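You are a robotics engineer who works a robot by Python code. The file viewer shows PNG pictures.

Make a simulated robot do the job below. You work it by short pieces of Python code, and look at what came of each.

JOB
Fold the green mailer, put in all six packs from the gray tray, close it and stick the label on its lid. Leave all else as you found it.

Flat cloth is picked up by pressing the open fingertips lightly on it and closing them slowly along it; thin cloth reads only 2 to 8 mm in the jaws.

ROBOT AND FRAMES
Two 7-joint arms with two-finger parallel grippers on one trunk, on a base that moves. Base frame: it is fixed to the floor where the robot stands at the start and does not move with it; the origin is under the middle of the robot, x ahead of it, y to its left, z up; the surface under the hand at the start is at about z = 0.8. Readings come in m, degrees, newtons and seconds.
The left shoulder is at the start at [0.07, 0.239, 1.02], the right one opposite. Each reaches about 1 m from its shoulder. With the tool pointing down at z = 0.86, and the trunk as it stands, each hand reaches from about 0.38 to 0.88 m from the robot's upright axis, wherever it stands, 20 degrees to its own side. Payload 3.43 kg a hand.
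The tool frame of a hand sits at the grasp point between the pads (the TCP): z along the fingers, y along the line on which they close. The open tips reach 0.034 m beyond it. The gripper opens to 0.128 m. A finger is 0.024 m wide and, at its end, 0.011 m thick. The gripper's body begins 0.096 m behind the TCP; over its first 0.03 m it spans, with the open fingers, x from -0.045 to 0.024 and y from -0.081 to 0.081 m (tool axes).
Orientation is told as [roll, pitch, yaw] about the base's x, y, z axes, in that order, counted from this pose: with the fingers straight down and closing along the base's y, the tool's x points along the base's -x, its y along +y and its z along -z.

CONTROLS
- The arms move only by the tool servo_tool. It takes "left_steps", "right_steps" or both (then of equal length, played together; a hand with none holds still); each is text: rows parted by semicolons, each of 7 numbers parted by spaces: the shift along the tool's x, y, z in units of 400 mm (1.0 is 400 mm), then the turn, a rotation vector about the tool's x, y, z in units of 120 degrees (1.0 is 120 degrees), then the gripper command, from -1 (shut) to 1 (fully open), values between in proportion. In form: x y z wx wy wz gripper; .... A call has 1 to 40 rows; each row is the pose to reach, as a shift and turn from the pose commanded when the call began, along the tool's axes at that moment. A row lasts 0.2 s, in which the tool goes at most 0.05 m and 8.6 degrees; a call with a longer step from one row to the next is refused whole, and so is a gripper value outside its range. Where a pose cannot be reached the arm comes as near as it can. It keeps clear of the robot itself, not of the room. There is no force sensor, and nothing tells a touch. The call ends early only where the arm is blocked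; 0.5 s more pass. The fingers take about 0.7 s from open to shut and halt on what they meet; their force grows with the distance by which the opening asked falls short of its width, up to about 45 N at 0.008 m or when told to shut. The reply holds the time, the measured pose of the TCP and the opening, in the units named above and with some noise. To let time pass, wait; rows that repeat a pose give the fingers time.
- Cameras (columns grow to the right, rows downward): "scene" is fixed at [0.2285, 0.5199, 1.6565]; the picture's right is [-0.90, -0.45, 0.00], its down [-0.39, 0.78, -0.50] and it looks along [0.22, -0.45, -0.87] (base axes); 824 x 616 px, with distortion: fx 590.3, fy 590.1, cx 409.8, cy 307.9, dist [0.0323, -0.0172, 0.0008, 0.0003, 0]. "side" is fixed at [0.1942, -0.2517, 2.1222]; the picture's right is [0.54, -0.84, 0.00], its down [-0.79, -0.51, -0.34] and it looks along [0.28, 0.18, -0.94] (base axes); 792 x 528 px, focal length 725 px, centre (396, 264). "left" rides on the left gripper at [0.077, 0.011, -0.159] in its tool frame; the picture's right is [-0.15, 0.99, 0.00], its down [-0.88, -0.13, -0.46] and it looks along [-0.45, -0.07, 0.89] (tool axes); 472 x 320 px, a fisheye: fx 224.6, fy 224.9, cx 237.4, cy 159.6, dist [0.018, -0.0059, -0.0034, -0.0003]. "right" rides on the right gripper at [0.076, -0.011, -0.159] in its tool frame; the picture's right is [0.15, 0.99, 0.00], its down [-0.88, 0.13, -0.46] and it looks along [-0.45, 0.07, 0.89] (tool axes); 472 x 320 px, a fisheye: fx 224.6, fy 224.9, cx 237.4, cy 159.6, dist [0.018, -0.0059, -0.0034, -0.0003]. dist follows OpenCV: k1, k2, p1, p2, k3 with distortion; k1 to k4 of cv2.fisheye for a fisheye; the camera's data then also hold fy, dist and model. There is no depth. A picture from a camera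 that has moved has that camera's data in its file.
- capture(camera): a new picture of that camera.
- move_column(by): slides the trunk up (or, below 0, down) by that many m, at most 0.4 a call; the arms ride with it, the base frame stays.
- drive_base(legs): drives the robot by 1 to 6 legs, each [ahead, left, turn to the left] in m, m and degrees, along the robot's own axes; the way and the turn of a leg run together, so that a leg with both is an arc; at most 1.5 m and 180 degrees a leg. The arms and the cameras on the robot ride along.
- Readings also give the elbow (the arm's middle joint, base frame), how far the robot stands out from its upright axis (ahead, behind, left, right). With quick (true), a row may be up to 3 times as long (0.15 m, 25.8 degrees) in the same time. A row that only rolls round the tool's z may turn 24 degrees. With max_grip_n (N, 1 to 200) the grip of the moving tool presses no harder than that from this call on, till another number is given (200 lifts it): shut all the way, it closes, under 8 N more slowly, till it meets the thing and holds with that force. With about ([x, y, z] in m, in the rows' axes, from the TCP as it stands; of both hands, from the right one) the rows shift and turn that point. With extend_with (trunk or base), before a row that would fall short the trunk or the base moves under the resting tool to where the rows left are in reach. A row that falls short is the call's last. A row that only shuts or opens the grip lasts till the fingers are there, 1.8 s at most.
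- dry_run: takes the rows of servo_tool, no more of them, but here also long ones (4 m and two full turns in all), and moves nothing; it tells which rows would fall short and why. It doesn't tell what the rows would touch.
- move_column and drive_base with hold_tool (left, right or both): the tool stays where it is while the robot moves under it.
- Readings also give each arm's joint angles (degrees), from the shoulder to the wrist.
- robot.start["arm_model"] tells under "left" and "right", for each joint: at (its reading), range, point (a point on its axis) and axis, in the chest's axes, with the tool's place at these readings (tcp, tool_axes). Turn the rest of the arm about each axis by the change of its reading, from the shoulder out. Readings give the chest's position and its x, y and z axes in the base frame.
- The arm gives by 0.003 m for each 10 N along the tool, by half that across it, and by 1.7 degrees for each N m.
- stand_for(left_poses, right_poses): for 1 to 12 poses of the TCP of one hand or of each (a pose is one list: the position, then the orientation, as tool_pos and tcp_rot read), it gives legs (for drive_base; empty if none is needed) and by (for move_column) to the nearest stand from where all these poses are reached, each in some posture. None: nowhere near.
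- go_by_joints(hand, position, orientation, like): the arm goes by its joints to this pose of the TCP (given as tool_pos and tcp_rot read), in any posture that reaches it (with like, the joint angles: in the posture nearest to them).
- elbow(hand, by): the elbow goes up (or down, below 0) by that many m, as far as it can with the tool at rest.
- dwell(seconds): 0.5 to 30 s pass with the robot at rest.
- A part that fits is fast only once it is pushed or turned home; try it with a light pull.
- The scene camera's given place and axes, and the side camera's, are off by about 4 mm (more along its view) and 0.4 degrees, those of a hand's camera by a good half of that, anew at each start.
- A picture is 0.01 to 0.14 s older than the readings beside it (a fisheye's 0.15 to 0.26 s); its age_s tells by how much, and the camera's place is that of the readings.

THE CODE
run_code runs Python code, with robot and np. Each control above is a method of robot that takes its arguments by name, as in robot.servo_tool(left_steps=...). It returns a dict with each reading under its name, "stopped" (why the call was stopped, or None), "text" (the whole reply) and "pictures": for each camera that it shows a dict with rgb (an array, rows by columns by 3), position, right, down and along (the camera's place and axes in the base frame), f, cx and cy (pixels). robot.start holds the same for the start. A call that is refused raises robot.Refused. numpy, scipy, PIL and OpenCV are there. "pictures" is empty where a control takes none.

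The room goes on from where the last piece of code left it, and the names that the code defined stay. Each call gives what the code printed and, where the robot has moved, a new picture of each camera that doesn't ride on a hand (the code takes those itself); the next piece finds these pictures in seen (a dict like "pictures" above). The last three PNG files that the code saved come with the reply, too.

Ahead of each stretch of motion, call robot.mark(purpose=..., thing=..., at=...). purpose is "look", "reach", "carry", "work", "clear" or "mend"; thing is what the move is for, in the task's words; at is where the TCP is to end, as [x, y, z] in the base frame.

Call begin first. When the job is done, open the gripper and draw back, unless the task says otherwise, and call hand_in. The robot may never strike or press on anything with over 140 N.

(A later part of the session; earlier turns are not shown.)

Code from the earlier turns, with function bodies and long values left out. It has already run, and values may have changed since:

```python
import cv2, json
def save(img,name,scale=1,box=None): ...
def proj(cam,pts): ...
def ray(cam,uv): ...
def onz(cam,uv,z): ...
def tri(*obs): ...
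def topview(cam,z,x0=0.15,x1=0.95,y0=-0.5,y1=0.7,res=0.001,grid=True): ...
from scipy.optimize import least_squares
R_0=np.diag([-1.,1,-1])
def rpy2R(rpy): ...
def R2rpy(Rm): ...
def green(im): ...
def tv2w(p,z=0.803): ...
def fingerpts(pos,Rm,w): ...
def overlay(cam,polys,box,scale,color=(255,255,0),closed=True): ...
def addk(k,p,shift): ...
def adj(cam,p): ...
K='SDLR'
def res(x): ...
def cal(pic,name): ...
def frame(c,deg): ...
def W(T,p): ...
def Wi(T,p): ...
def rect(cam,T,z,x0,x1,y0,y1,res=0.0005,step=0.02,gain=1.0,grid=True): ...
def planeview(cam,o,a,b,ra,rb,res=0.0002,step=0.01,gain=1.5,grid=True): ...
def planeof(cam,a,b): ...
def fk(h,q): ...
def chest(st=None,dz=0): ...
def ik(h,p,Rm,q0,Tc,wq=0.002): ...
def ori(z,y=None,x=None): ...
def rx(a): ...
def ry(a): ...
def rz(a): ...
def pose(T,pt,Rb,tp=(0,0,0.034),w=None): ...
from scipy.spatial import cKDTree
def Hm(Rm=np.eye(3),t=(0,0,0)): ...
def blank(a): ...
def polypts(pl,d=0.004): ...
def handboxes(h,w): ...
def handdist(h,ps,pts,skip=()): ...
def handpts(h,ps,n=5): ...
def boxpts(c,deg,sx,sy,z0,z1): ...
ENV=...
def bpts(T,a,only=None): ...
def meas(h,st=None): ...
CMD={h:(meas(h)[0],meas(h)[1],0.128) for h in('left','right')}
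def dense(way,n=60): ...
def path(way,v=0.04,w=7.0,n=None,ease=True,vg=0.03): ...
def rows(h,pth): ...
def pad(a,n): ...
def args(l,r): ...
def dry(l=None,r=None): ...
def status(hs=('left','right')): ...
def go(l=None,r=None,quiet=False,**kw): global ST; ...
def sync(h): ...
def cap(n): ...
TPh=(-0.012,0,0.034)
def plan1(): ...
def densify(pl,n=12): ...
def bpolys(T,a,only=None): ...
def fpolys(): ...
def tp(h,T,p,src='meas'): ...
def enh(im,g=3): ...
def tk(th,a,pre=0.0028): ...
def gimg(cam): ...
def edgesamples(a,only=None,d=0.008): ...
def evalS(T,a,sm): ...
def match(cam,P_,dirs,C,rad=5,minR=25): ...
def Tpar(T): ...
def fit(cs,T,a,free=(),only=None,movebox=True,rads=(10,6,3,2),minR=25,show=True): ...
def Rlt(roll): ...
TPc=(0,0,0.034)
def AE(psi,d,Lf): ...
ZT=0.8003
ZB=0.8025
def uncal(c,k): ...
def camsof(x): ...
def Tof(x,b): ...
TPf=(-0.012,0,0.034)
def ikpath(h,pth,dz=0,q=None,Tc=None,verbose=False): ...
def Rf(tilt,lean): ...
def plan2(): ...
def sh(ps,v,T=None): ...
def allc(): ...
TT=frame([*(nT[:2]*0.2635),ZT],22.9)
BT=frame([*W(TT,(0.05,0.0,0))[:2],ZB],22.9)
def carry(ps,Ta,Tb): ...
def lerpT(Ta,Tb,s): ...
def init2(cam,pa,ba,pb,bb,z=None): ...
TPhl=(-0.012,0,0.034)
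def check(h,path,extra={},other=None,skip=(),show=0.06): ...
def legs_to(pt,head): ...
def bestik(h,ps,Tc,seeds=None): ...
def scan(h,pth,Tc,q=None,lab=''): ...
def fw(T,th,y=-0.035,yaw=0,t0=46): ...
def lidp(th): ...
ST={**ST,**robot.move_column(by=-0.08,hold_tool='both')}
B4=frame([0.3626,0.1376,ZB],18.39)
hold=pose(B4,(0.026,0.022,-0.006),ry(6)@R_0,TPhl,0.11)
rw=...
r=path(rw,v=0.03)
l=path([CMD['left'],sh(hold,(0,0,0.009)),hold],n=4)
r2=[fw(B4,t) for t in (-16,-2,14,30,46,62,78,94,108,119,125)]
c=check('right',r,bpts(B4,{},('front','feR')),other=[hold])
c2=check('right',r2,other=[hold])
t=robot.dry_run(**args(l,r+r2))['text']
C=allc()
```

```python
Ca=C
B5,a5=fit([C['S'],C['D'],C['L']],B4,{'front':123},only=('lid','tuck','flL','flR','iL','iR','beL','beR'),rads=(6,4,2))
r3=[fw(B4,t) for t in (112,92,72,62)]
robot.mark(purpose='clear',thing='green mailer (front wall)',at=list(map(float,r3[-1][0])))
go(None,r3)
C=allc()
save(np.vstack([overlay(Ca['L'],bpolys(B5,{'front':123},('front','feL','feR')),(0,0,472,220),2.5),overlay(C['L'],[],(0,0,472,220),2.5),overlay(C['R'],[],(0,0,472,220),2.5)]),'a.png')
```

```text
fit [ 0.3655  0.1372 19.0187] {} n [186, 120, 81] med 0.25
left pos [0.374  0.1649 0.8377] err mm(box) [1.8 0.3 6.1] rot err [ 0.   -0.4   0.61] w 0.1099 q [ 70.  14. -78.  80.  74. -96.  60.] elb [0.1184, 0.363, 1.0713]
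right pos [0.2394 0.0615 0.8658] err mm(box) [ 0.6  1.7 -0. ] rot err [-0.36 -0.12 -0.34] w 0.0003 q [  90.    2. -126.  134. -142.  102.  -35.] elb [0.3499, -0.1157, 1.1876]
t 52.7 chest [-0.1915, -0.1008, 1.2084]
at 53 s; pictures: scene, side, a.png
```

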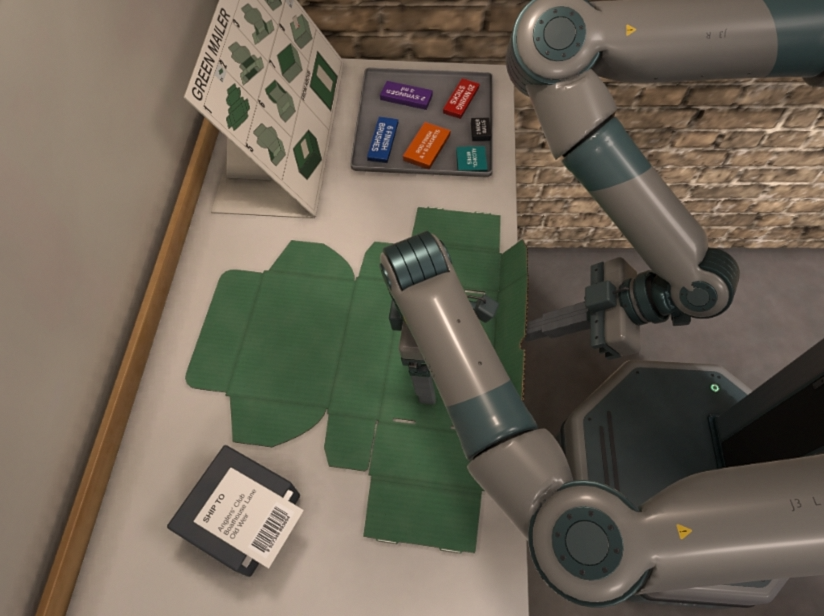

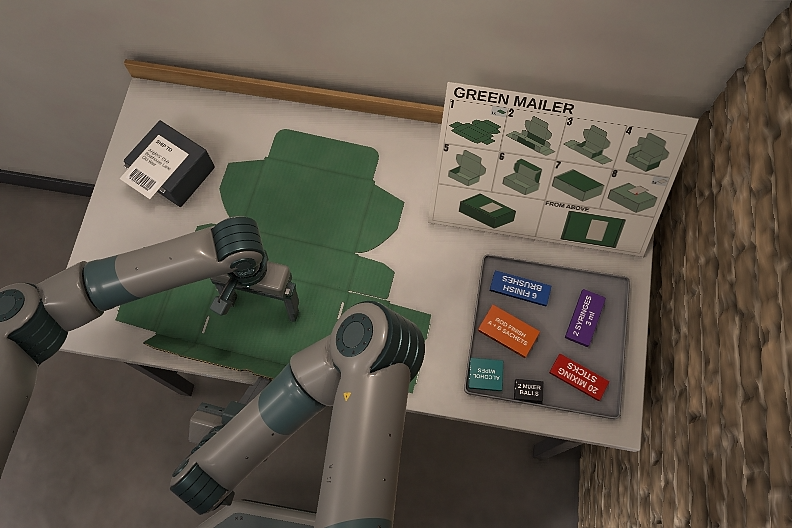

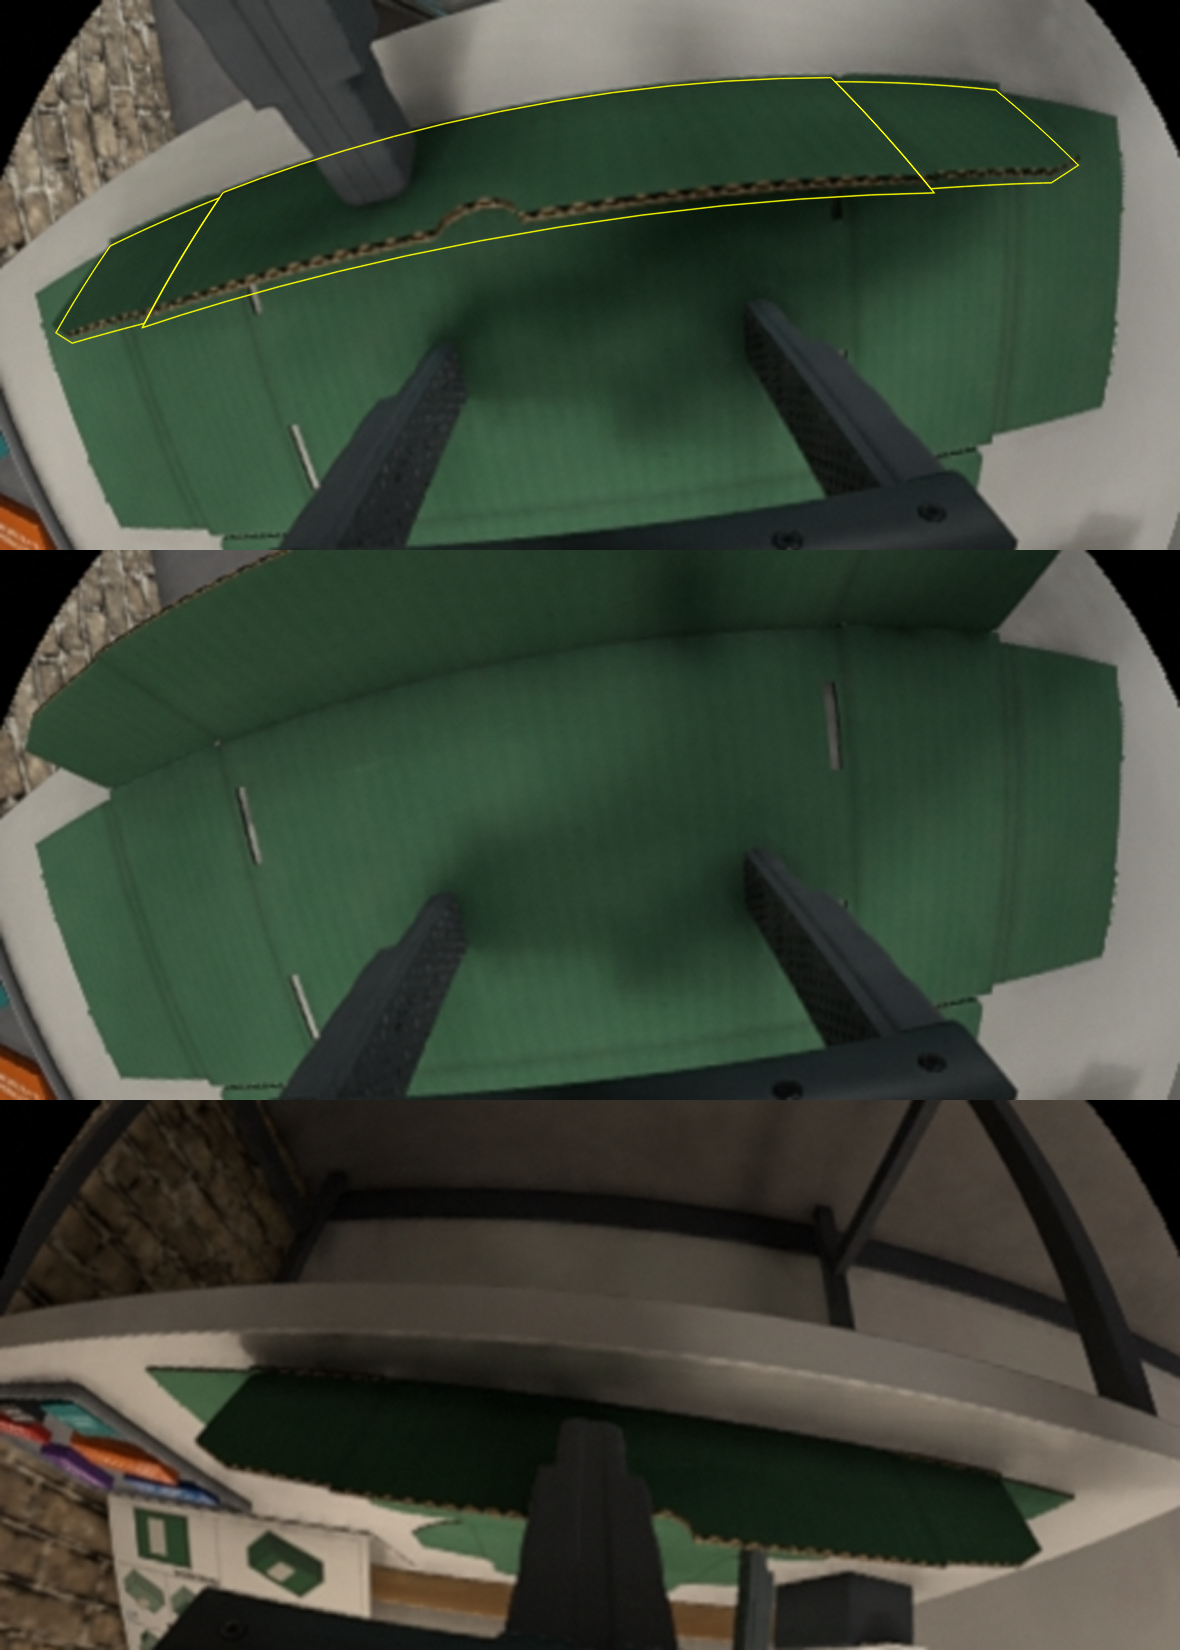

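```python
def fitpts(obs,T,a,free):
    "obs: (cam, uv, panel, vertex index)"
    def f(x):
        b=blank({**a,**dict(zip(free,x))});return np.concatenate([proj(c,W(T,b[n][i]))[0]-np.array(uv) for c,uv,n,i in obs])
    s=least_squares(f,[a.get(k,0.) for k in free]);print(dict(zip(free,np.round(s.x,1))),np.round(s.fun,1));return {**a,**dict(zip(free,s.x))}
cols=[(255,255,0),(255,0,0),(0,255,255),(255,0,255)]
def multi(cam,sets,box,scale,gain=1.4):
    im=enh(overlay(cam,[],box,scale),gain)
    for polys,col in zip(sets,cols):
        for pl in polys:
            uv=(proj(cam,pl)-np.array(box[:2])+0.5)*scale-0.5;cv2.polylines(im,[np.round(uv*16).astype(np.int32)],True,col,1,cv2.LINE_AA,4)
    return im
sets=[bpolys(B5,{'front':t},('front','feL','feR')) for t in (60,70,80)]
save(np.vstack([multi(C['R'],sets,(50,80,450,210),3),multi(C['L'],sets,(0,0,400,120),3),multi(C['D'],sets,(120,310,320,400),6)]),'a.png')
```

```text
at 53 s; pictures: a.png
```

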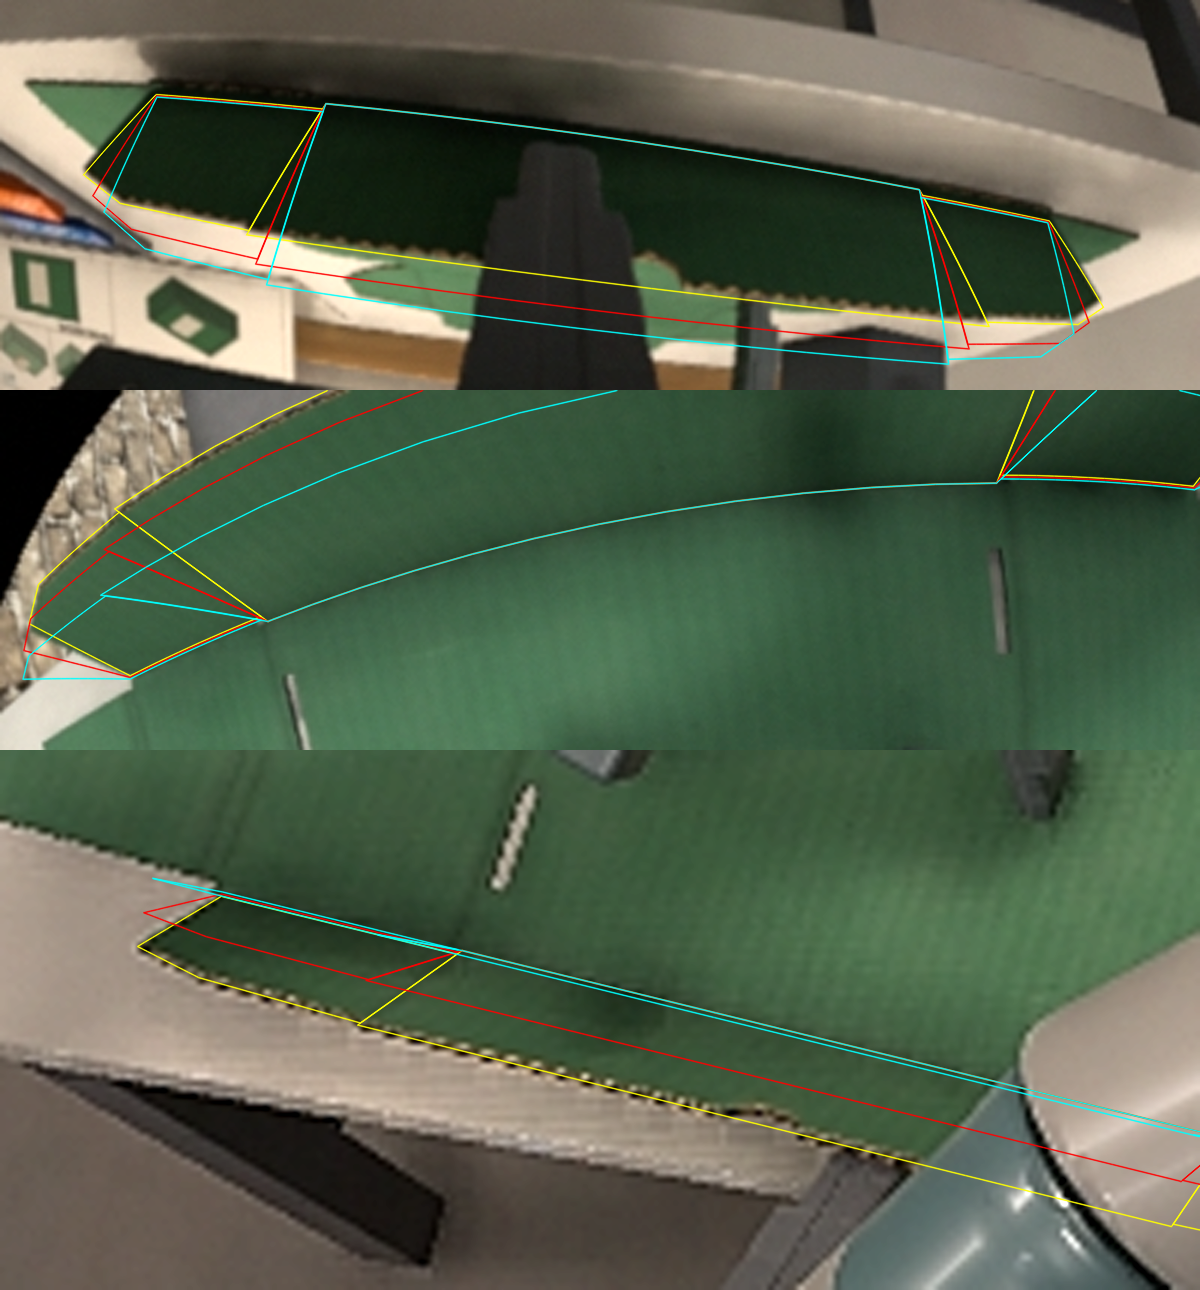

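```python
r3=[fw(B5,t) for t in (46,30)]
robot.mark(purpose='clear',thing='green mailer (front wall)',at=list(map(float,r3[-1][0])))
go(None,r3)
C=allc()
sets=[bpolys(B5,{'front':t},('front','feL','feR')) for t in (30,40,50,60)]
save(np.vstack([multi(C['R'],sets,(50,80,450,210),3),multi(C['D'],sets,(120,310,320,400),6)]),'a.png')
```

```text
left pos [0.374  0.1649 0.8377] err mm(box) [1.8 0.3 6.1] rot err [ 0.   -0.4   0.61] w 0.1099 q [ 70.  14. -78.  80.  74. -96.  60.] elb [0.1184, 0.363, 1.0713]
right pos [0.2226 0.0505 0.8419] err mm(box) [-0.1 -0.4 -0.9] rot err [-0.14  0.2  -0.06] w 0.0003 q [  86.    0. -129.  134. -146.  106.  -31.] elb [0.3444, -0.1058, 1.1559]
t 53.6 chest [-0.1915, -0.1009, 1.2084]
at 54 s; pictures: scene, side, a.png
```

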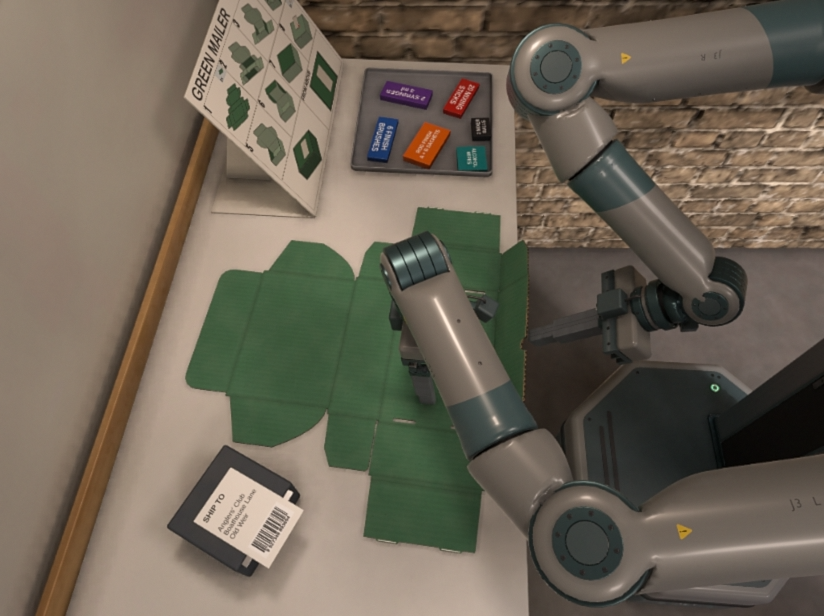

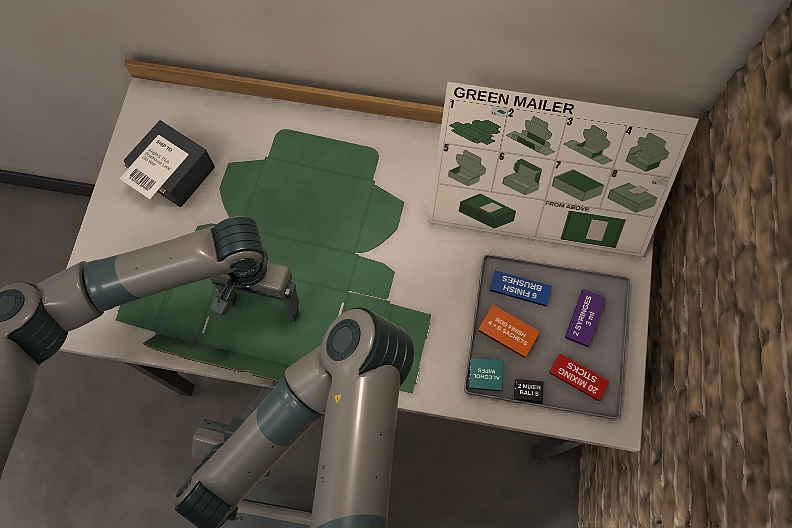

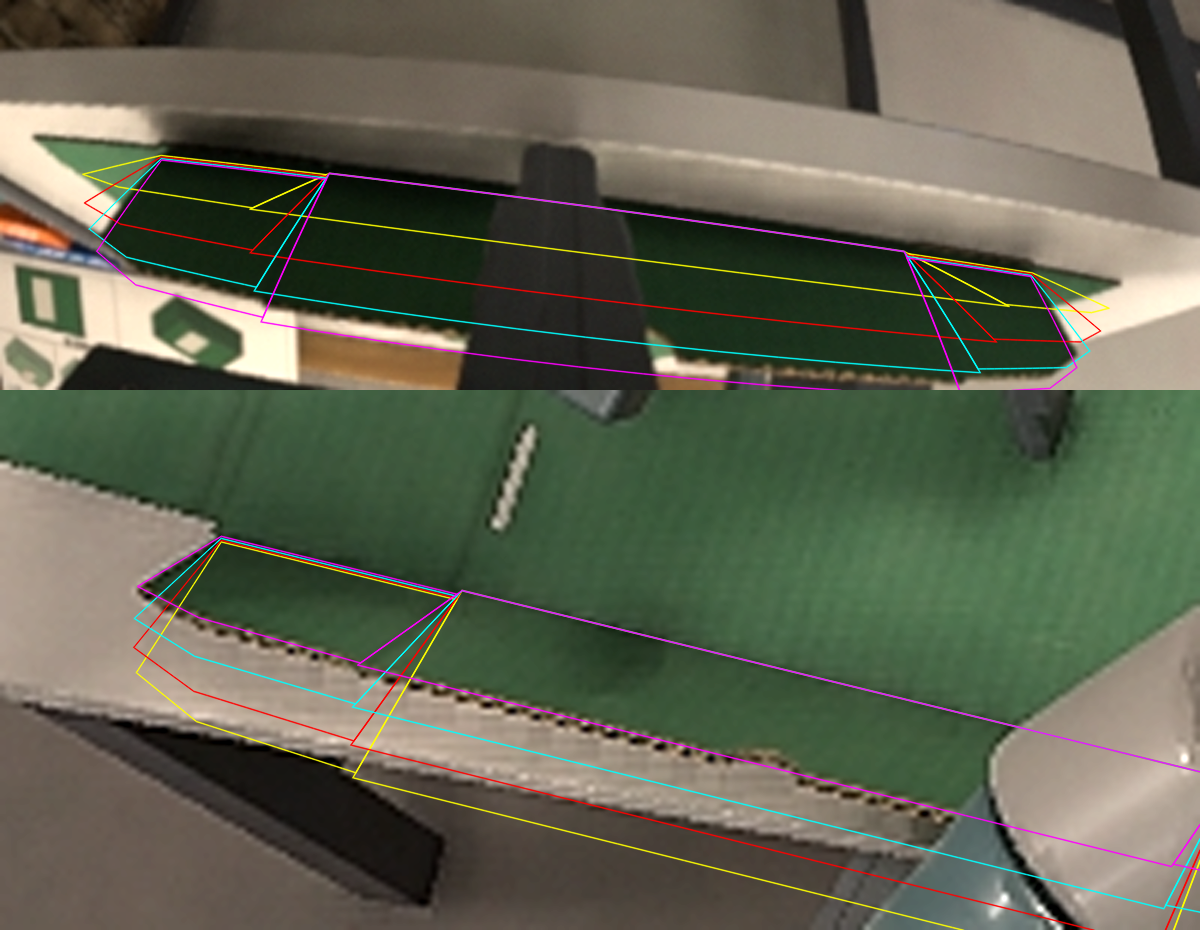

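```python
def fw2(T,th,y=-0.035):
    tilt=np.interp(th,[0,30,100,155],[46,46,42,26]);t=np.radians(th);rr=0.058
    return pose(T,(-0.081-rr*np.cos(t)-0.0005*np.sin(t),y,rr*np.sin(t)-0.001-0.0005*np.cos(t)),ry(-tilt)@R_0,TPf,0)
r2=[fw2(B5,t) for t in (45,68,92,114,132,146,155)];r3=[fw2(B5,t) for t in (146,126,104,84,68)]
c=check('right',r2,other=[CMD['left']]);t=robot.dry_run(**args(None,r2+r3))['text'];print(t)
assert t.startswith('every') and c['other'][0]>0.003
robot.mark(purpose='work',thing='green mailer (crease the front wall)',at=list(map(float,r2[-1][0])))
go(None,r2);Ca=allc()
robot.mark(purpose='clear',thing='green mailer (front wall)',at=list(map(float,r3[-1][0])))
go(None,r3);C=allc()
B5,_=fit([C['S'],C['D'],C['L']],B5,{'front':85},only=('lid','tuck','flL','flR','iL','iR','beL','beR'),rads=(6,4,2))
sa=[bpolys(B5,{'front':t},('front','feL','feR')) for t in (140,150,160)]
sets=[bpolys(B5,{'front':t},('front','feL','feR')) for t in (70,80,90,100)]
save(np.vstack([multi(Ca['L'],sa,(20,20,420,170),3),multi(C['L'],sets,(20,0,420,120),3),multi(C['D'],sets,(120,310,320,400),6)]),'a.png')
```

```text
right {'table': (0.0156, '', 6), 'other': (-0.0012, 'body', 6)}
every row is in reach
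Traceback (most recent call last):
  File "code40", line 7, in <module>
    assert t.startswith('every') and c['other'][0]>0.003
           ^^^^^^^^^^^^^^^^^^^^^^^^^^^^^^^^^^^^^^^^^^^^^
AssertionError
at 54 s; pictures: scene, side
```

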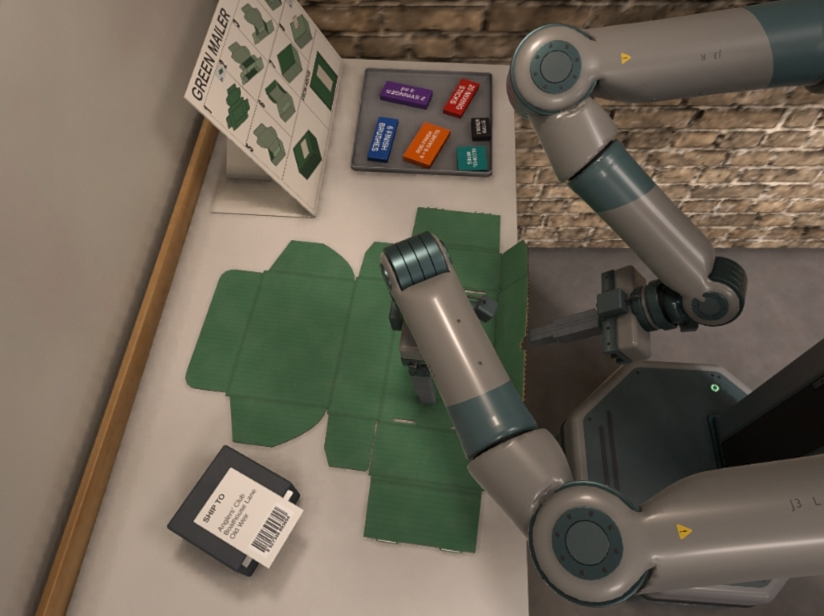

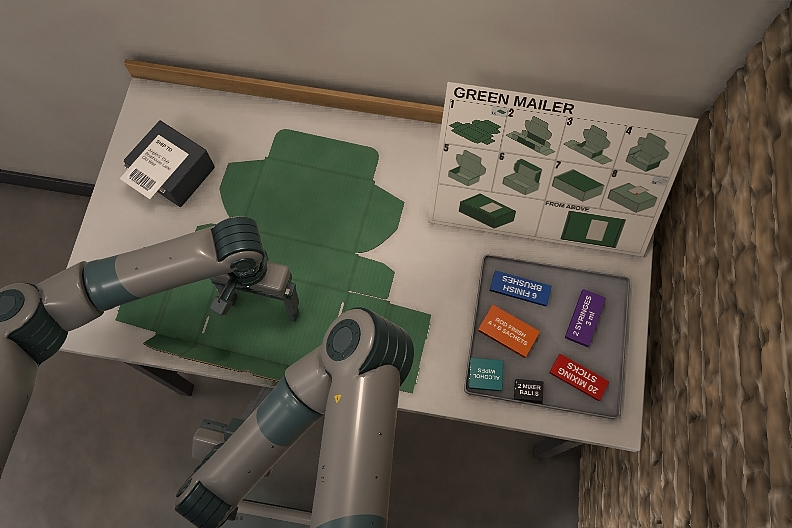

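```python
def fw2(T,th,y=-0.035):
    tilt=np.interp(th,[0,30,100,155],[46,46,44,37]);t=np.radians(th);rr=0.06;g=0.0005+max(0,0.024*np.sin(np.radians(th-180+tilt)))
    return pose(T,(-0.081-rr*np.cos(t)-g*np.sin(t),y,rr*np.sin(t)-0.001-g*np.cos(t)),ry(-tilt)@R_0,TPf,0)
r2=[fw2(B5,t) for t in (45,68,92,114,132,146,155)];r3=[fw2(B5,t) for t in (146,126,104,84,68)]
c=check('right',r2,other=[CMD['left']]);t=robot.dry_run(**args(None,r2+r3))['text'];print(t)
assert t.startswith('every') and c['other'][0]>0.003
robot.mark(purpose='work',thing='green mailer (crease the front wall)',at=list(map(float,r2[-1][0])))
go(None,r2);Ca=allc()
robot.mark(purpose='clear',thing='green mailer (front wall)',at=list(map(float,r3[-1][0])))
go(None,r3);C=allc()
B5,_=fit([C['S'],C['D'],C['L']],B5,{'front':85},only=('lid','tuck','flL','flR','iL','iR','beL','beR'),rads=(6,4,2))
sa=[bpolys(B5,{'front':t},('front','feL','feR')) for t in (140,150,160)]
sets=[bpolys(B5,{'front':t},('front','feL','feR')) for t in (70,80,90,100)]
save(np.vstack([multi(Ca['L'],sa,(20,20,420,170),3),multi(C['L'],sets,(20,0,420,120),3),multi(C['D'],sets,(120,310,320,400),6)]),'a.png')
```

```text
right {'table': (0.0171, '', 6), 'other': (0.0269, 'body', 6)}
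every row is in reach
left pos [0.373  0.1644 0.8374] err mm(box) [0.7 0.2 5.8] rot err [ 0.   -0.5   0.21] w 0.1098 q [ 70.  13. -78.  79.  74. -96.  59.] elb [0.1169, 0.3651, 1.0676]
right pos [0.3178 0.0849 0.8577] err mm(box) [-3.2  1.1  5.9] rot err [ 0.16 -0.1   0.  ] w 0.0003 q [  94.   10. -124.  123. -138.   82.  -49.] elb [0.3744, -0.1756, 1.2221]
t 55.5 chest [-0.1938, -0.1014, 1.2078]
left pos [0.3735 0.1644 0.8375] err mm(box) [ 1.2 -0.   5.9] rot err [ 0.   -0.1   0.21] w 0.1096 q [ 70.  14. -78.  80.  74. -96.  59.] elb [0.1139, 0.3652, 1.0659]
right pos [0.2477 0.0622 0.8725] err mm(box) [ 0.6  2.5 -0. ] rot err [-0.28 -0.29 -0.1 ] w 0.0003 q [  91.    3. -126.  134. -143.  101.  -36.] elb [0.3587, -0.1242, 1.1978]
t 57.2 chest [-0.1921, -0.101, 1.2079]
fit [ 0.3679  0.1378 19.4782] {} n [190, 134, 80] med 0.25
at 57 s; pictures: scene, side, a.png
```

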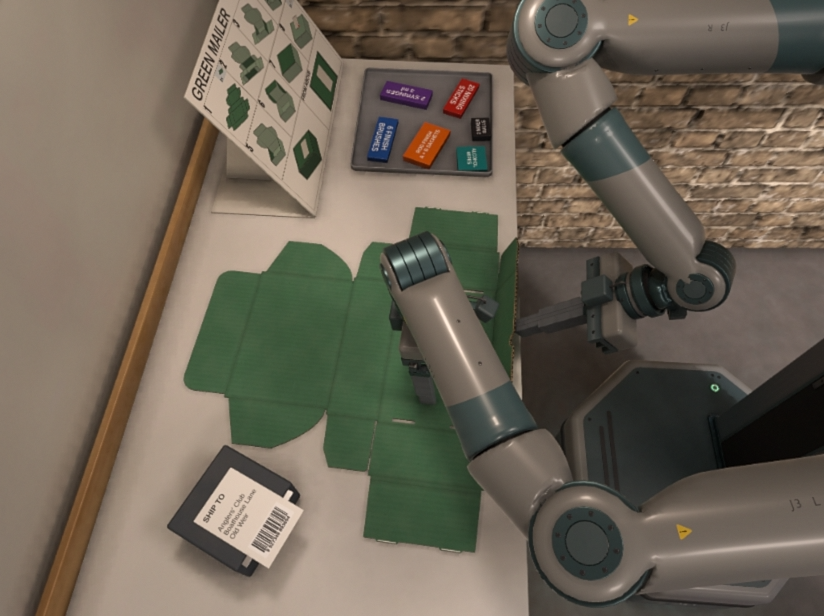

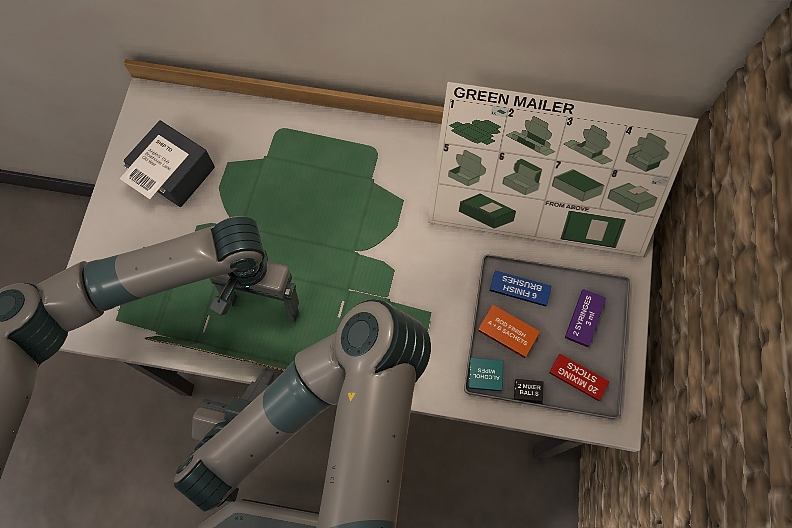

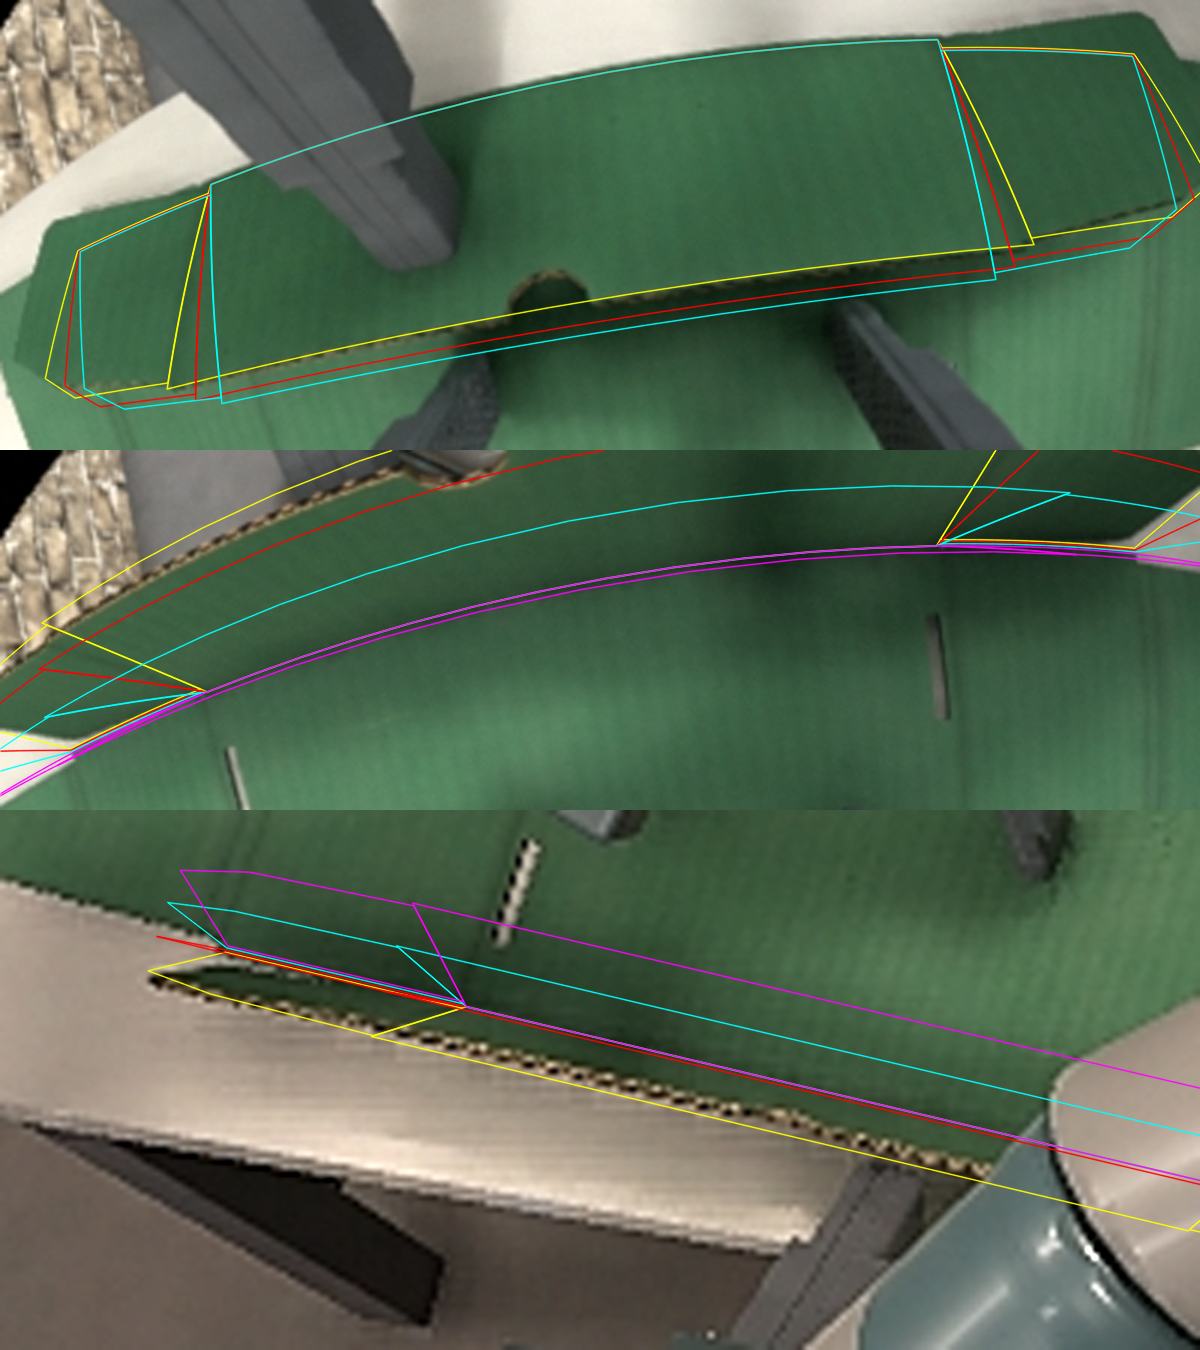

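```python
A={'front':73,'feL':-5,'feR':-5}
B0=B5.copy()
def Rs(h,a,yaw=0,lean=0):
    "fingers point inwards from the hand's own side, a deg below level; yaw>0 towards +x; lean>0 top towards the robot"
    return ry(-lean)@(rz(-yaw)@rx(90-a)@rz(-90)@R_0 if h=='right' else rz(yaw)@rx(a-90)@rz(90)@R_0)
BT=frame([*W(TT,(0.088,0.01,0))[:2],ZB],22.9)
def wallpt(th,r,y): t=np.radians(th);return np.array([-0.081-r*np.cos(t),y,r*np.sin(t)-0.001])
Rp=Rs('left',50,0,15)
pinch=pose(B5,wallpt(73,0.028,0.035),Rp,TPc,0.04)
lw=[CMD['left'],sh(CMD['left'],(0,0,0.02)),pose(B5,(-0.035,0.07,0.105),Rs('left',68,0,6)@rz(40),TPc,0.07),pose(B5,wallpt(73,0.1,0.085),Rp,TPc,0.045),pinch]
pre=pose(BT,(0.195,-0.235,0.016),Rs('right',22,25),TPc,0)
rw=[CMD['right'],pose(B5,(-0.125,-0.09,0.085),ry(-35)@rx(10)@rz(-12)@R_0,TPf,0),pose(B5,(-0.04,-0.24,0.12),Rs('right',45,35)@rz(-25),TPc,0),pose(BT,(0.17,-0.255,0.06),Rs('right',26,25),TPc,0),sh(pre,(-0.005,-0.02,0.02))]
n=max(len(path(lw)),len(path(rw)));l=path(lw,n=n);r=path(rw,n=n);print(n)
def packpts():
    T=TT;return W(T,np.vstack([polypts(np.array([(0.048,-0.385,z),(0.318,-0.385,z),(0.318,-0.682,z),(0.048,-0.682,z)]),0.008) for z in (0.02,0.04)]))
ENV['tray']=packpts()
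bp=bpts(B5,A)
check('left',l,bp,other=r);check('right',r,bp)
print(robot.dry_run(**args(l,r))['text'])
def tiltT(T,h): return T@Hm(np.eye(3),(-0.081,0,h))@Hm(ry(np.degrees(np.arcsin(h/0.473))),(0,0,0))@Hm(np.eye(3),(0.081,0,0))
BL=tiltT(BT,0.11);up=carry(pinch,B5,BL)
Tc=chest()
holdL=pose(BT,(-0.027,0.097,0),Rs('left',21),TPh,0.054)
scan('left',[l[n//2],pinch,up,holdL],Tc)
def lidp(T,th,r=0.135,y=-0.122):
    a=22;yaw=np.interp(th,[20,75],[25,0]);t=np.radians(th);g=0.0015+0.011*abs(np.sin(t))+0.011*abs(np.cos(t))
    return pose(T,(0.082+r*np.cos(t)+g*np.sin(t),y,r*np.sin(t)-0.001-g*np.cos(t)),Rs('right',a,yaw),TPc,0)
scan('right',[pre]+[lidp(BT,t) for t in (12,40,90,140)],Tc)
for th in (100,120,140,146): check('left',[holdL],bpts(BT,{**A,'back':th},('back','lid','flL','beL','feL','front')))
check('right',[lidp(BT,t) for t in (12,40,90,140)],bpts(BT,A,('front','feR','oR','iR')))
```

```text
25
left {'table': (0.0114, '', 0), 'base': (0.0092, 'f-', 0), 'front': (0.0118, 'f+', 16), 'feL': (0.0241, 'body', 24), 'oL': (0.0376, 'f+', 0)}
right {'table': (0.0271, '', 24), 'tray': (0.0052, 'body', 24), 'front': (0.0105, 'f+', 0), 'feR': (0.03, 'f-', 3), 'beR': (0.0329, 'f-', 24), 'iR': (0.0528, 'body', 24)}
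right hand would fall short: row 3, 4, 5, 6, 7, 8, 9, 10, 11, 12, 13, 14 (row 3: joint 4 at its end (1 is at the shoulder); short by 0.013 m and 3.0 degrees; another posture of the arm reaches the last pose; with extend_with the robot looks for a place from which the rows are in reach)
 l err 0.0 [93 62 69 19 48 42 13] q [ 27  43 -39  93 116 -63 102] elb zmin 0.13 |y|max 0.51
 r err 0.0 [ 69  53   5  43   8  65 117] q [ 101   43 -142  101 -153  -37   42] elb zmin 0.34 |y|max 0.53
left {'table': (0.0022, '', 0), 'front': (0.016, 'f+', 0), 'back': (0.0578, 'f-u', 0), 'feL': (0.0138, 'body', 0), 'beL': (0.0214, 'body', 0), 'flL': (0.053, 'body', 0)}
left {'table': (0.0022, '', 0), 'front': (0.016, 'f+', 0), 'back': (0.0377, 'f-u', 0), 'lid': (0.042, 'f-u', 0), 'feL': (0.0138, 'body', 0), 'beL': (0.0148, 'body', 0), 'flL': (0.0389, 'f-u', 0)}
left {'table': (0.0022, '', 0), 'front': (0.016, 'f+', 0), 'back': (0.0141, 'f-u', 0), 'lid': (0.0198, 'f-', 0), 'feL': (0.0138, 'body', 0), 'beL': (0.0085, 'f-u', 0), 'flL': (0.0145, 'f-u', 0)}
left {'table': (0.0022, '', 0), 'front': (0.016, 'f+', 0), 'back': (0.0082, 'f-u', 0), 'lid': (0.012, 'f-', 0), 'feL': (0.0138, 'body', 0), 'beL': (0.003, 'f-u', 0), 'flL': (0.0076, 'f-u', 0)}
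right {'table': (0.0039, '', 0), 'card': (0.0551, 'body', 0), 'tray': (0.0305, 'wrist', 0), 'oR': (0.0213, 'body', 0), 'iR': (0.0209, 'body', 0)}
at 57 s; pictures: scene, side
```

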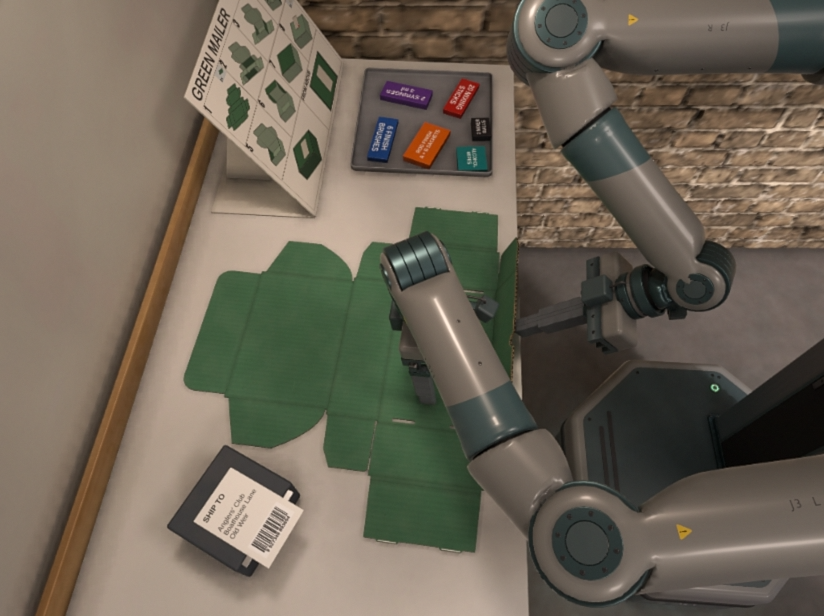

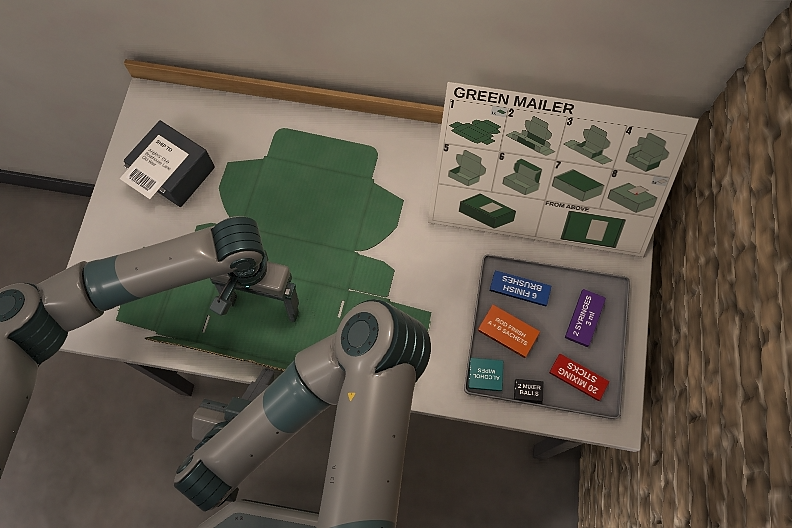

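```python
save(np.hstack([enh(overlay(C['S'],[],(345,55,505,185),6),1.3)]),'a.png')
save(enh(overlay(C['D'],[],(460,250,640,420),6),1.3),'b.png')
save(np.vstack([np.hstack([rect(c,TT,z,0.04,0.32,-0.68,-0.38,res=0.0005,grid=False,gain=1.4) for c in (C['S'],C['D'])]) for z in (0.02,)]),'c.png')
```

```text
at 57 s; pictures: a.png, b.png, c.png
```

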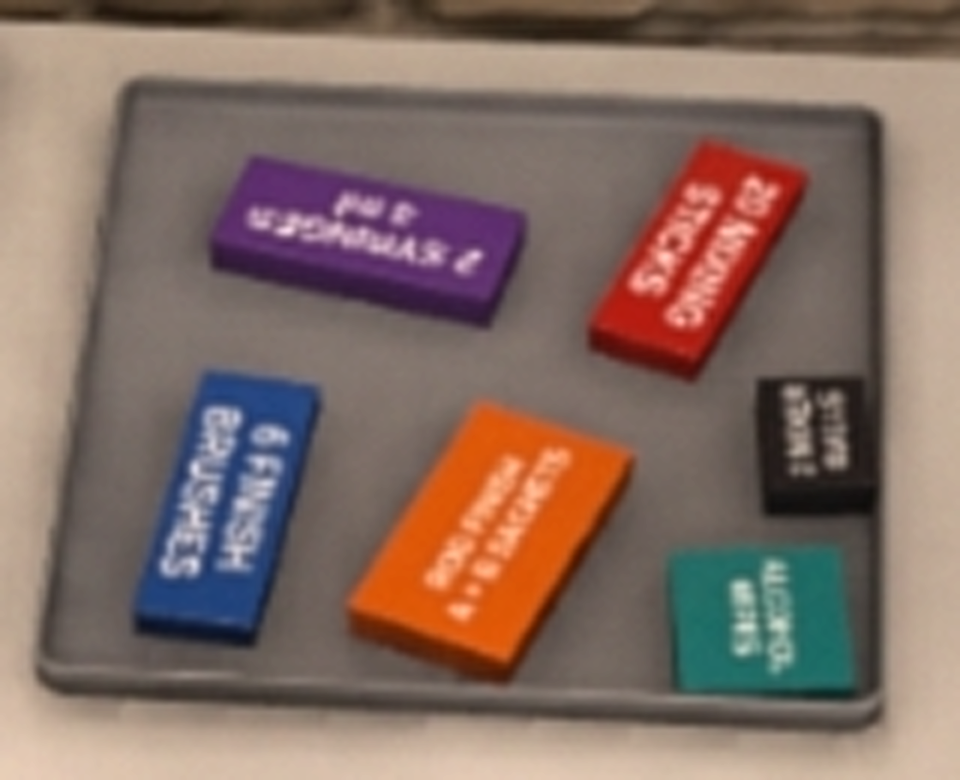

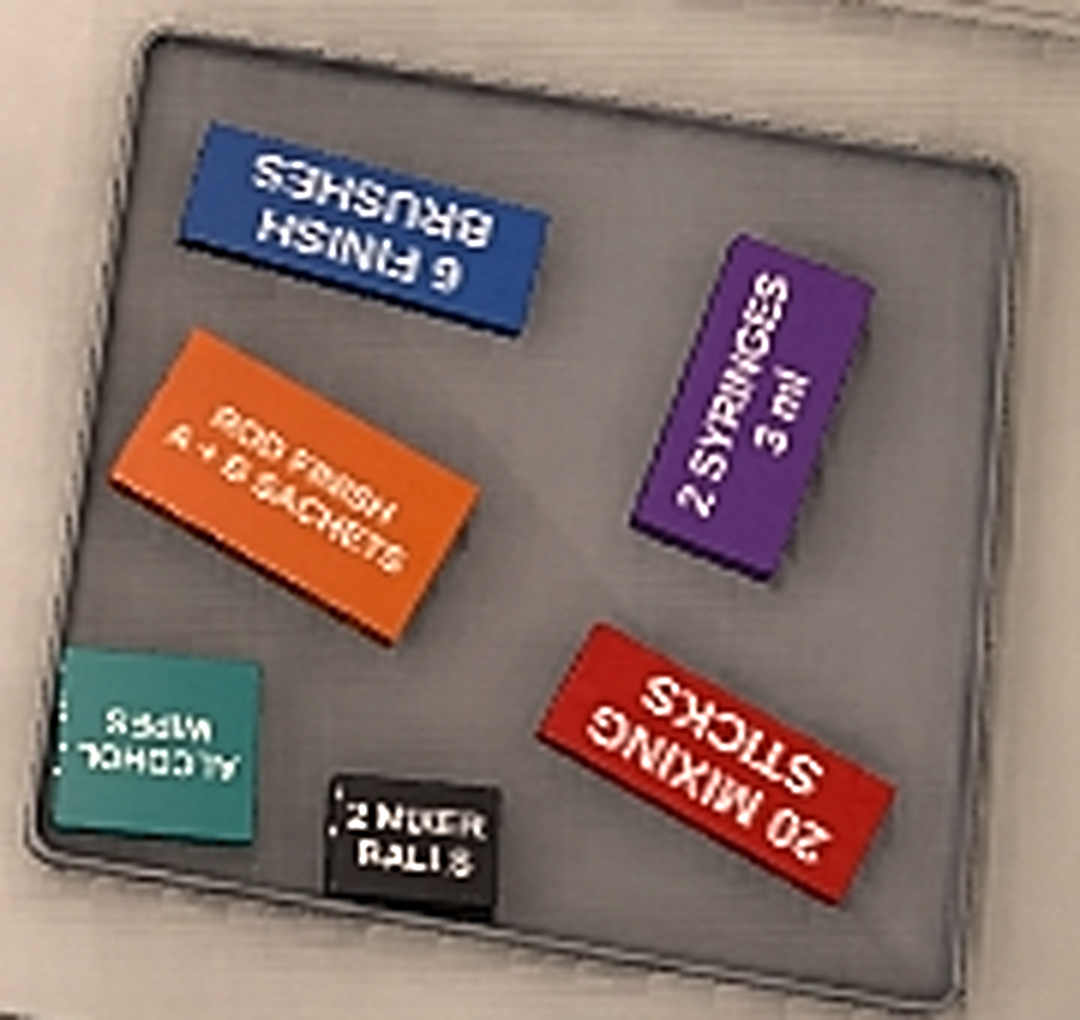

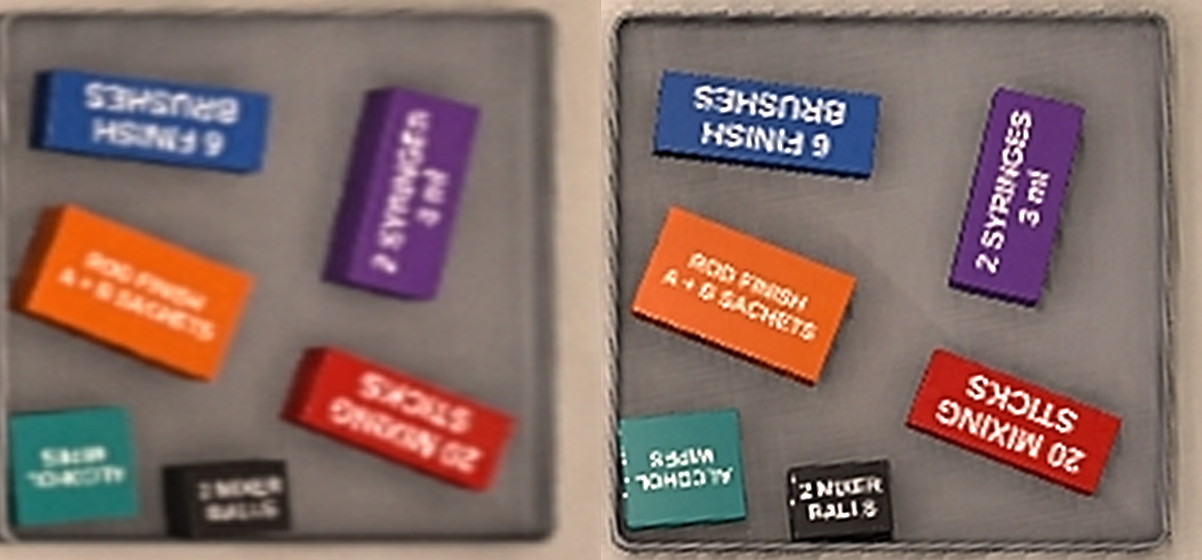

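```python
PK={'blue':([(214,122),(552,214),(520,326),(182,234)],[(135,613),(205,372),(322,384),(255,627)]),
'orange':([(198,327),(481,488),(396,637),(112,472)],[(350,606),(480,399),(637,455),(511,665)]),
'purple':([(739,232),(877,287),(772,571),(634,515)],[(210,236),(252,155),(528,213),(490,300)]),
'red':([(600,621),(897,791),(838,902),(540,731)],[(590,328),(707,140),(810,172),(697,361)]),
'teal':([(66,647),(263,662),(251,838),(54,823)],[(678,688),(668,549),(845,544),(857,683)]),
'black':([(337,775),(501,787),(494,906),(330,893)],[(764,481),(757,378),(868,376),(877,478)])}
def up_(p,o,s): return (np.array(p)+0.5)/s-0.5+np.array(o)
PACK={}
for n,(d_,s_) in PK.items():
    Q=Wi(TT,np.array([tri((C['D'],up_(a,(460,250),6)),(C['S'],up_(b,(345,55),6)))[0] for a,b in zip(d_,s_)]))
    z=Q[:,2].mean();Q=Wi(TT,np.array([onz(C['D'],up_(a,(460,250),6),ZT+z) for a in d_]))
    u=(Q[0]-Q[3]+Q[1]-Q[2])/2;v=(Q[0]-Q[1]+Q[3]-Q[2])/2;ang=(np.degrees(np.arctan2(u[1],u[0]))*np.linalg.norm(u)+(np.degrees(np.arctan2(v[1],v[0]))-90)*np.linalg.norm(v))/(np.linalg.norm(u)+np.linalg.norm(v))
    PACK[n]=dict(c=Q.mean(0),sx=np.linalg.norm(u),sy=np.linalg.norm(v),ang=ang,Q=Q);print(n,np.round(Q.mean(0)*1000,1),round(PACK[n]['sx']*1000,1),round(PACK[n]['sy']*1000,1),round(ang,1))
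for a,b in (((150,35),(42,672)),((35,850),(878,705)),((1018,178),(125,85)),((950,1005),(878,112))): print('tray',Wi(TT,tri((C['D'],up_(a,(460,250),6)),(C['S'],up_(b,(345,55),6)))[0]))
ENV['tray']=W(TT,np.vstack([polypts(np.array([(0.048,-0.385,0.016),(0.318,-0.385,0.016),(0.318,-0.668,0.016),(0.048,-0.668,0.016)]),0.008)]+[polypts(p['Q']) for p in PACK.values()]))
BT=frame([*W(TT,(0.088,-0.002,0))[:2],ZB],19.5)
pre=pose(BT,(0.185,-0.215,0.075),Rs('right',27,22),TPc,0)
rw=[CMD['right'],pose(B5,(-0.112,-0.06,0.105),ry(-27)@rz(-10)@R_0,TPf,0),pose(B5,(-0.03,-0.14,0.135),ry(-16)@rx(18)@rz(-35)@R_0,TPc,0),pose(B5,(0.07,-0.2,0.115),Rs('right',45,25)@rz(-12),TPc,0),pre]
n=max(len(path(lw)),len(path(rw)));l=path(lw,n=n);r=path(rw,n=n);print(n)
check('left',l,bp,other=r);check('right',r,bp)
print(robot.dry_run(**args(l,r))['text'])
BL=tiltT(BT,0.11);print(cKDTree(ENV['disp']).query(np.vstack(list(bpts(BL,A).values())))[0].min());check('right',[pre],bpts(BL,A))
```

```text
blue [ 261.2 -464.    15.1] 38.8 108.7 -6.8
orange [ 174.3 -452.    18.1] 54.5 98.8 -21.6
purple [ 223.7 -588.6   19.2] 98.9 44.7 -13.9
red [ 110.5 -587.7   16.2] 39.3 99.6 -21.5
teal [  87.1 -421.2   16.6] 53.7 59.3 4.6
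black [  70.2 -500.2   20.7] 35.5 48.8 4.5
tray [ 0.3136 -0.389   0.0101]
tray [ 0.0493 -0.3894  0.0123]
tray [ 0.3147 -0.6665  0.0085]
tray [ 0.0499 -0.6623  0.014 ]
23
left {'table': (0.0125, '', 22), 'base': (0.0105, 'f+', 0), 'front': (0.0117, 'f+', 15), 'feL': (0.0241, 'body', 22), 'oL': (0.0379, 'f+', 0), 'other': (0.0414, 'cam', 3)}
right {'table': (0.0513, '', 0), 'front': (0.007, 'f+', 0), 'feR': (0.0495, 'f-', 5)}
every row is in reach
0.01855449597047584
right {'beR': (0.0404, 'f-', 0), 'flR': (0.0556, 'f+', 0), 'iR': (0.0286, 'body', 0)}
at 57 s; pictures: scene, side
```

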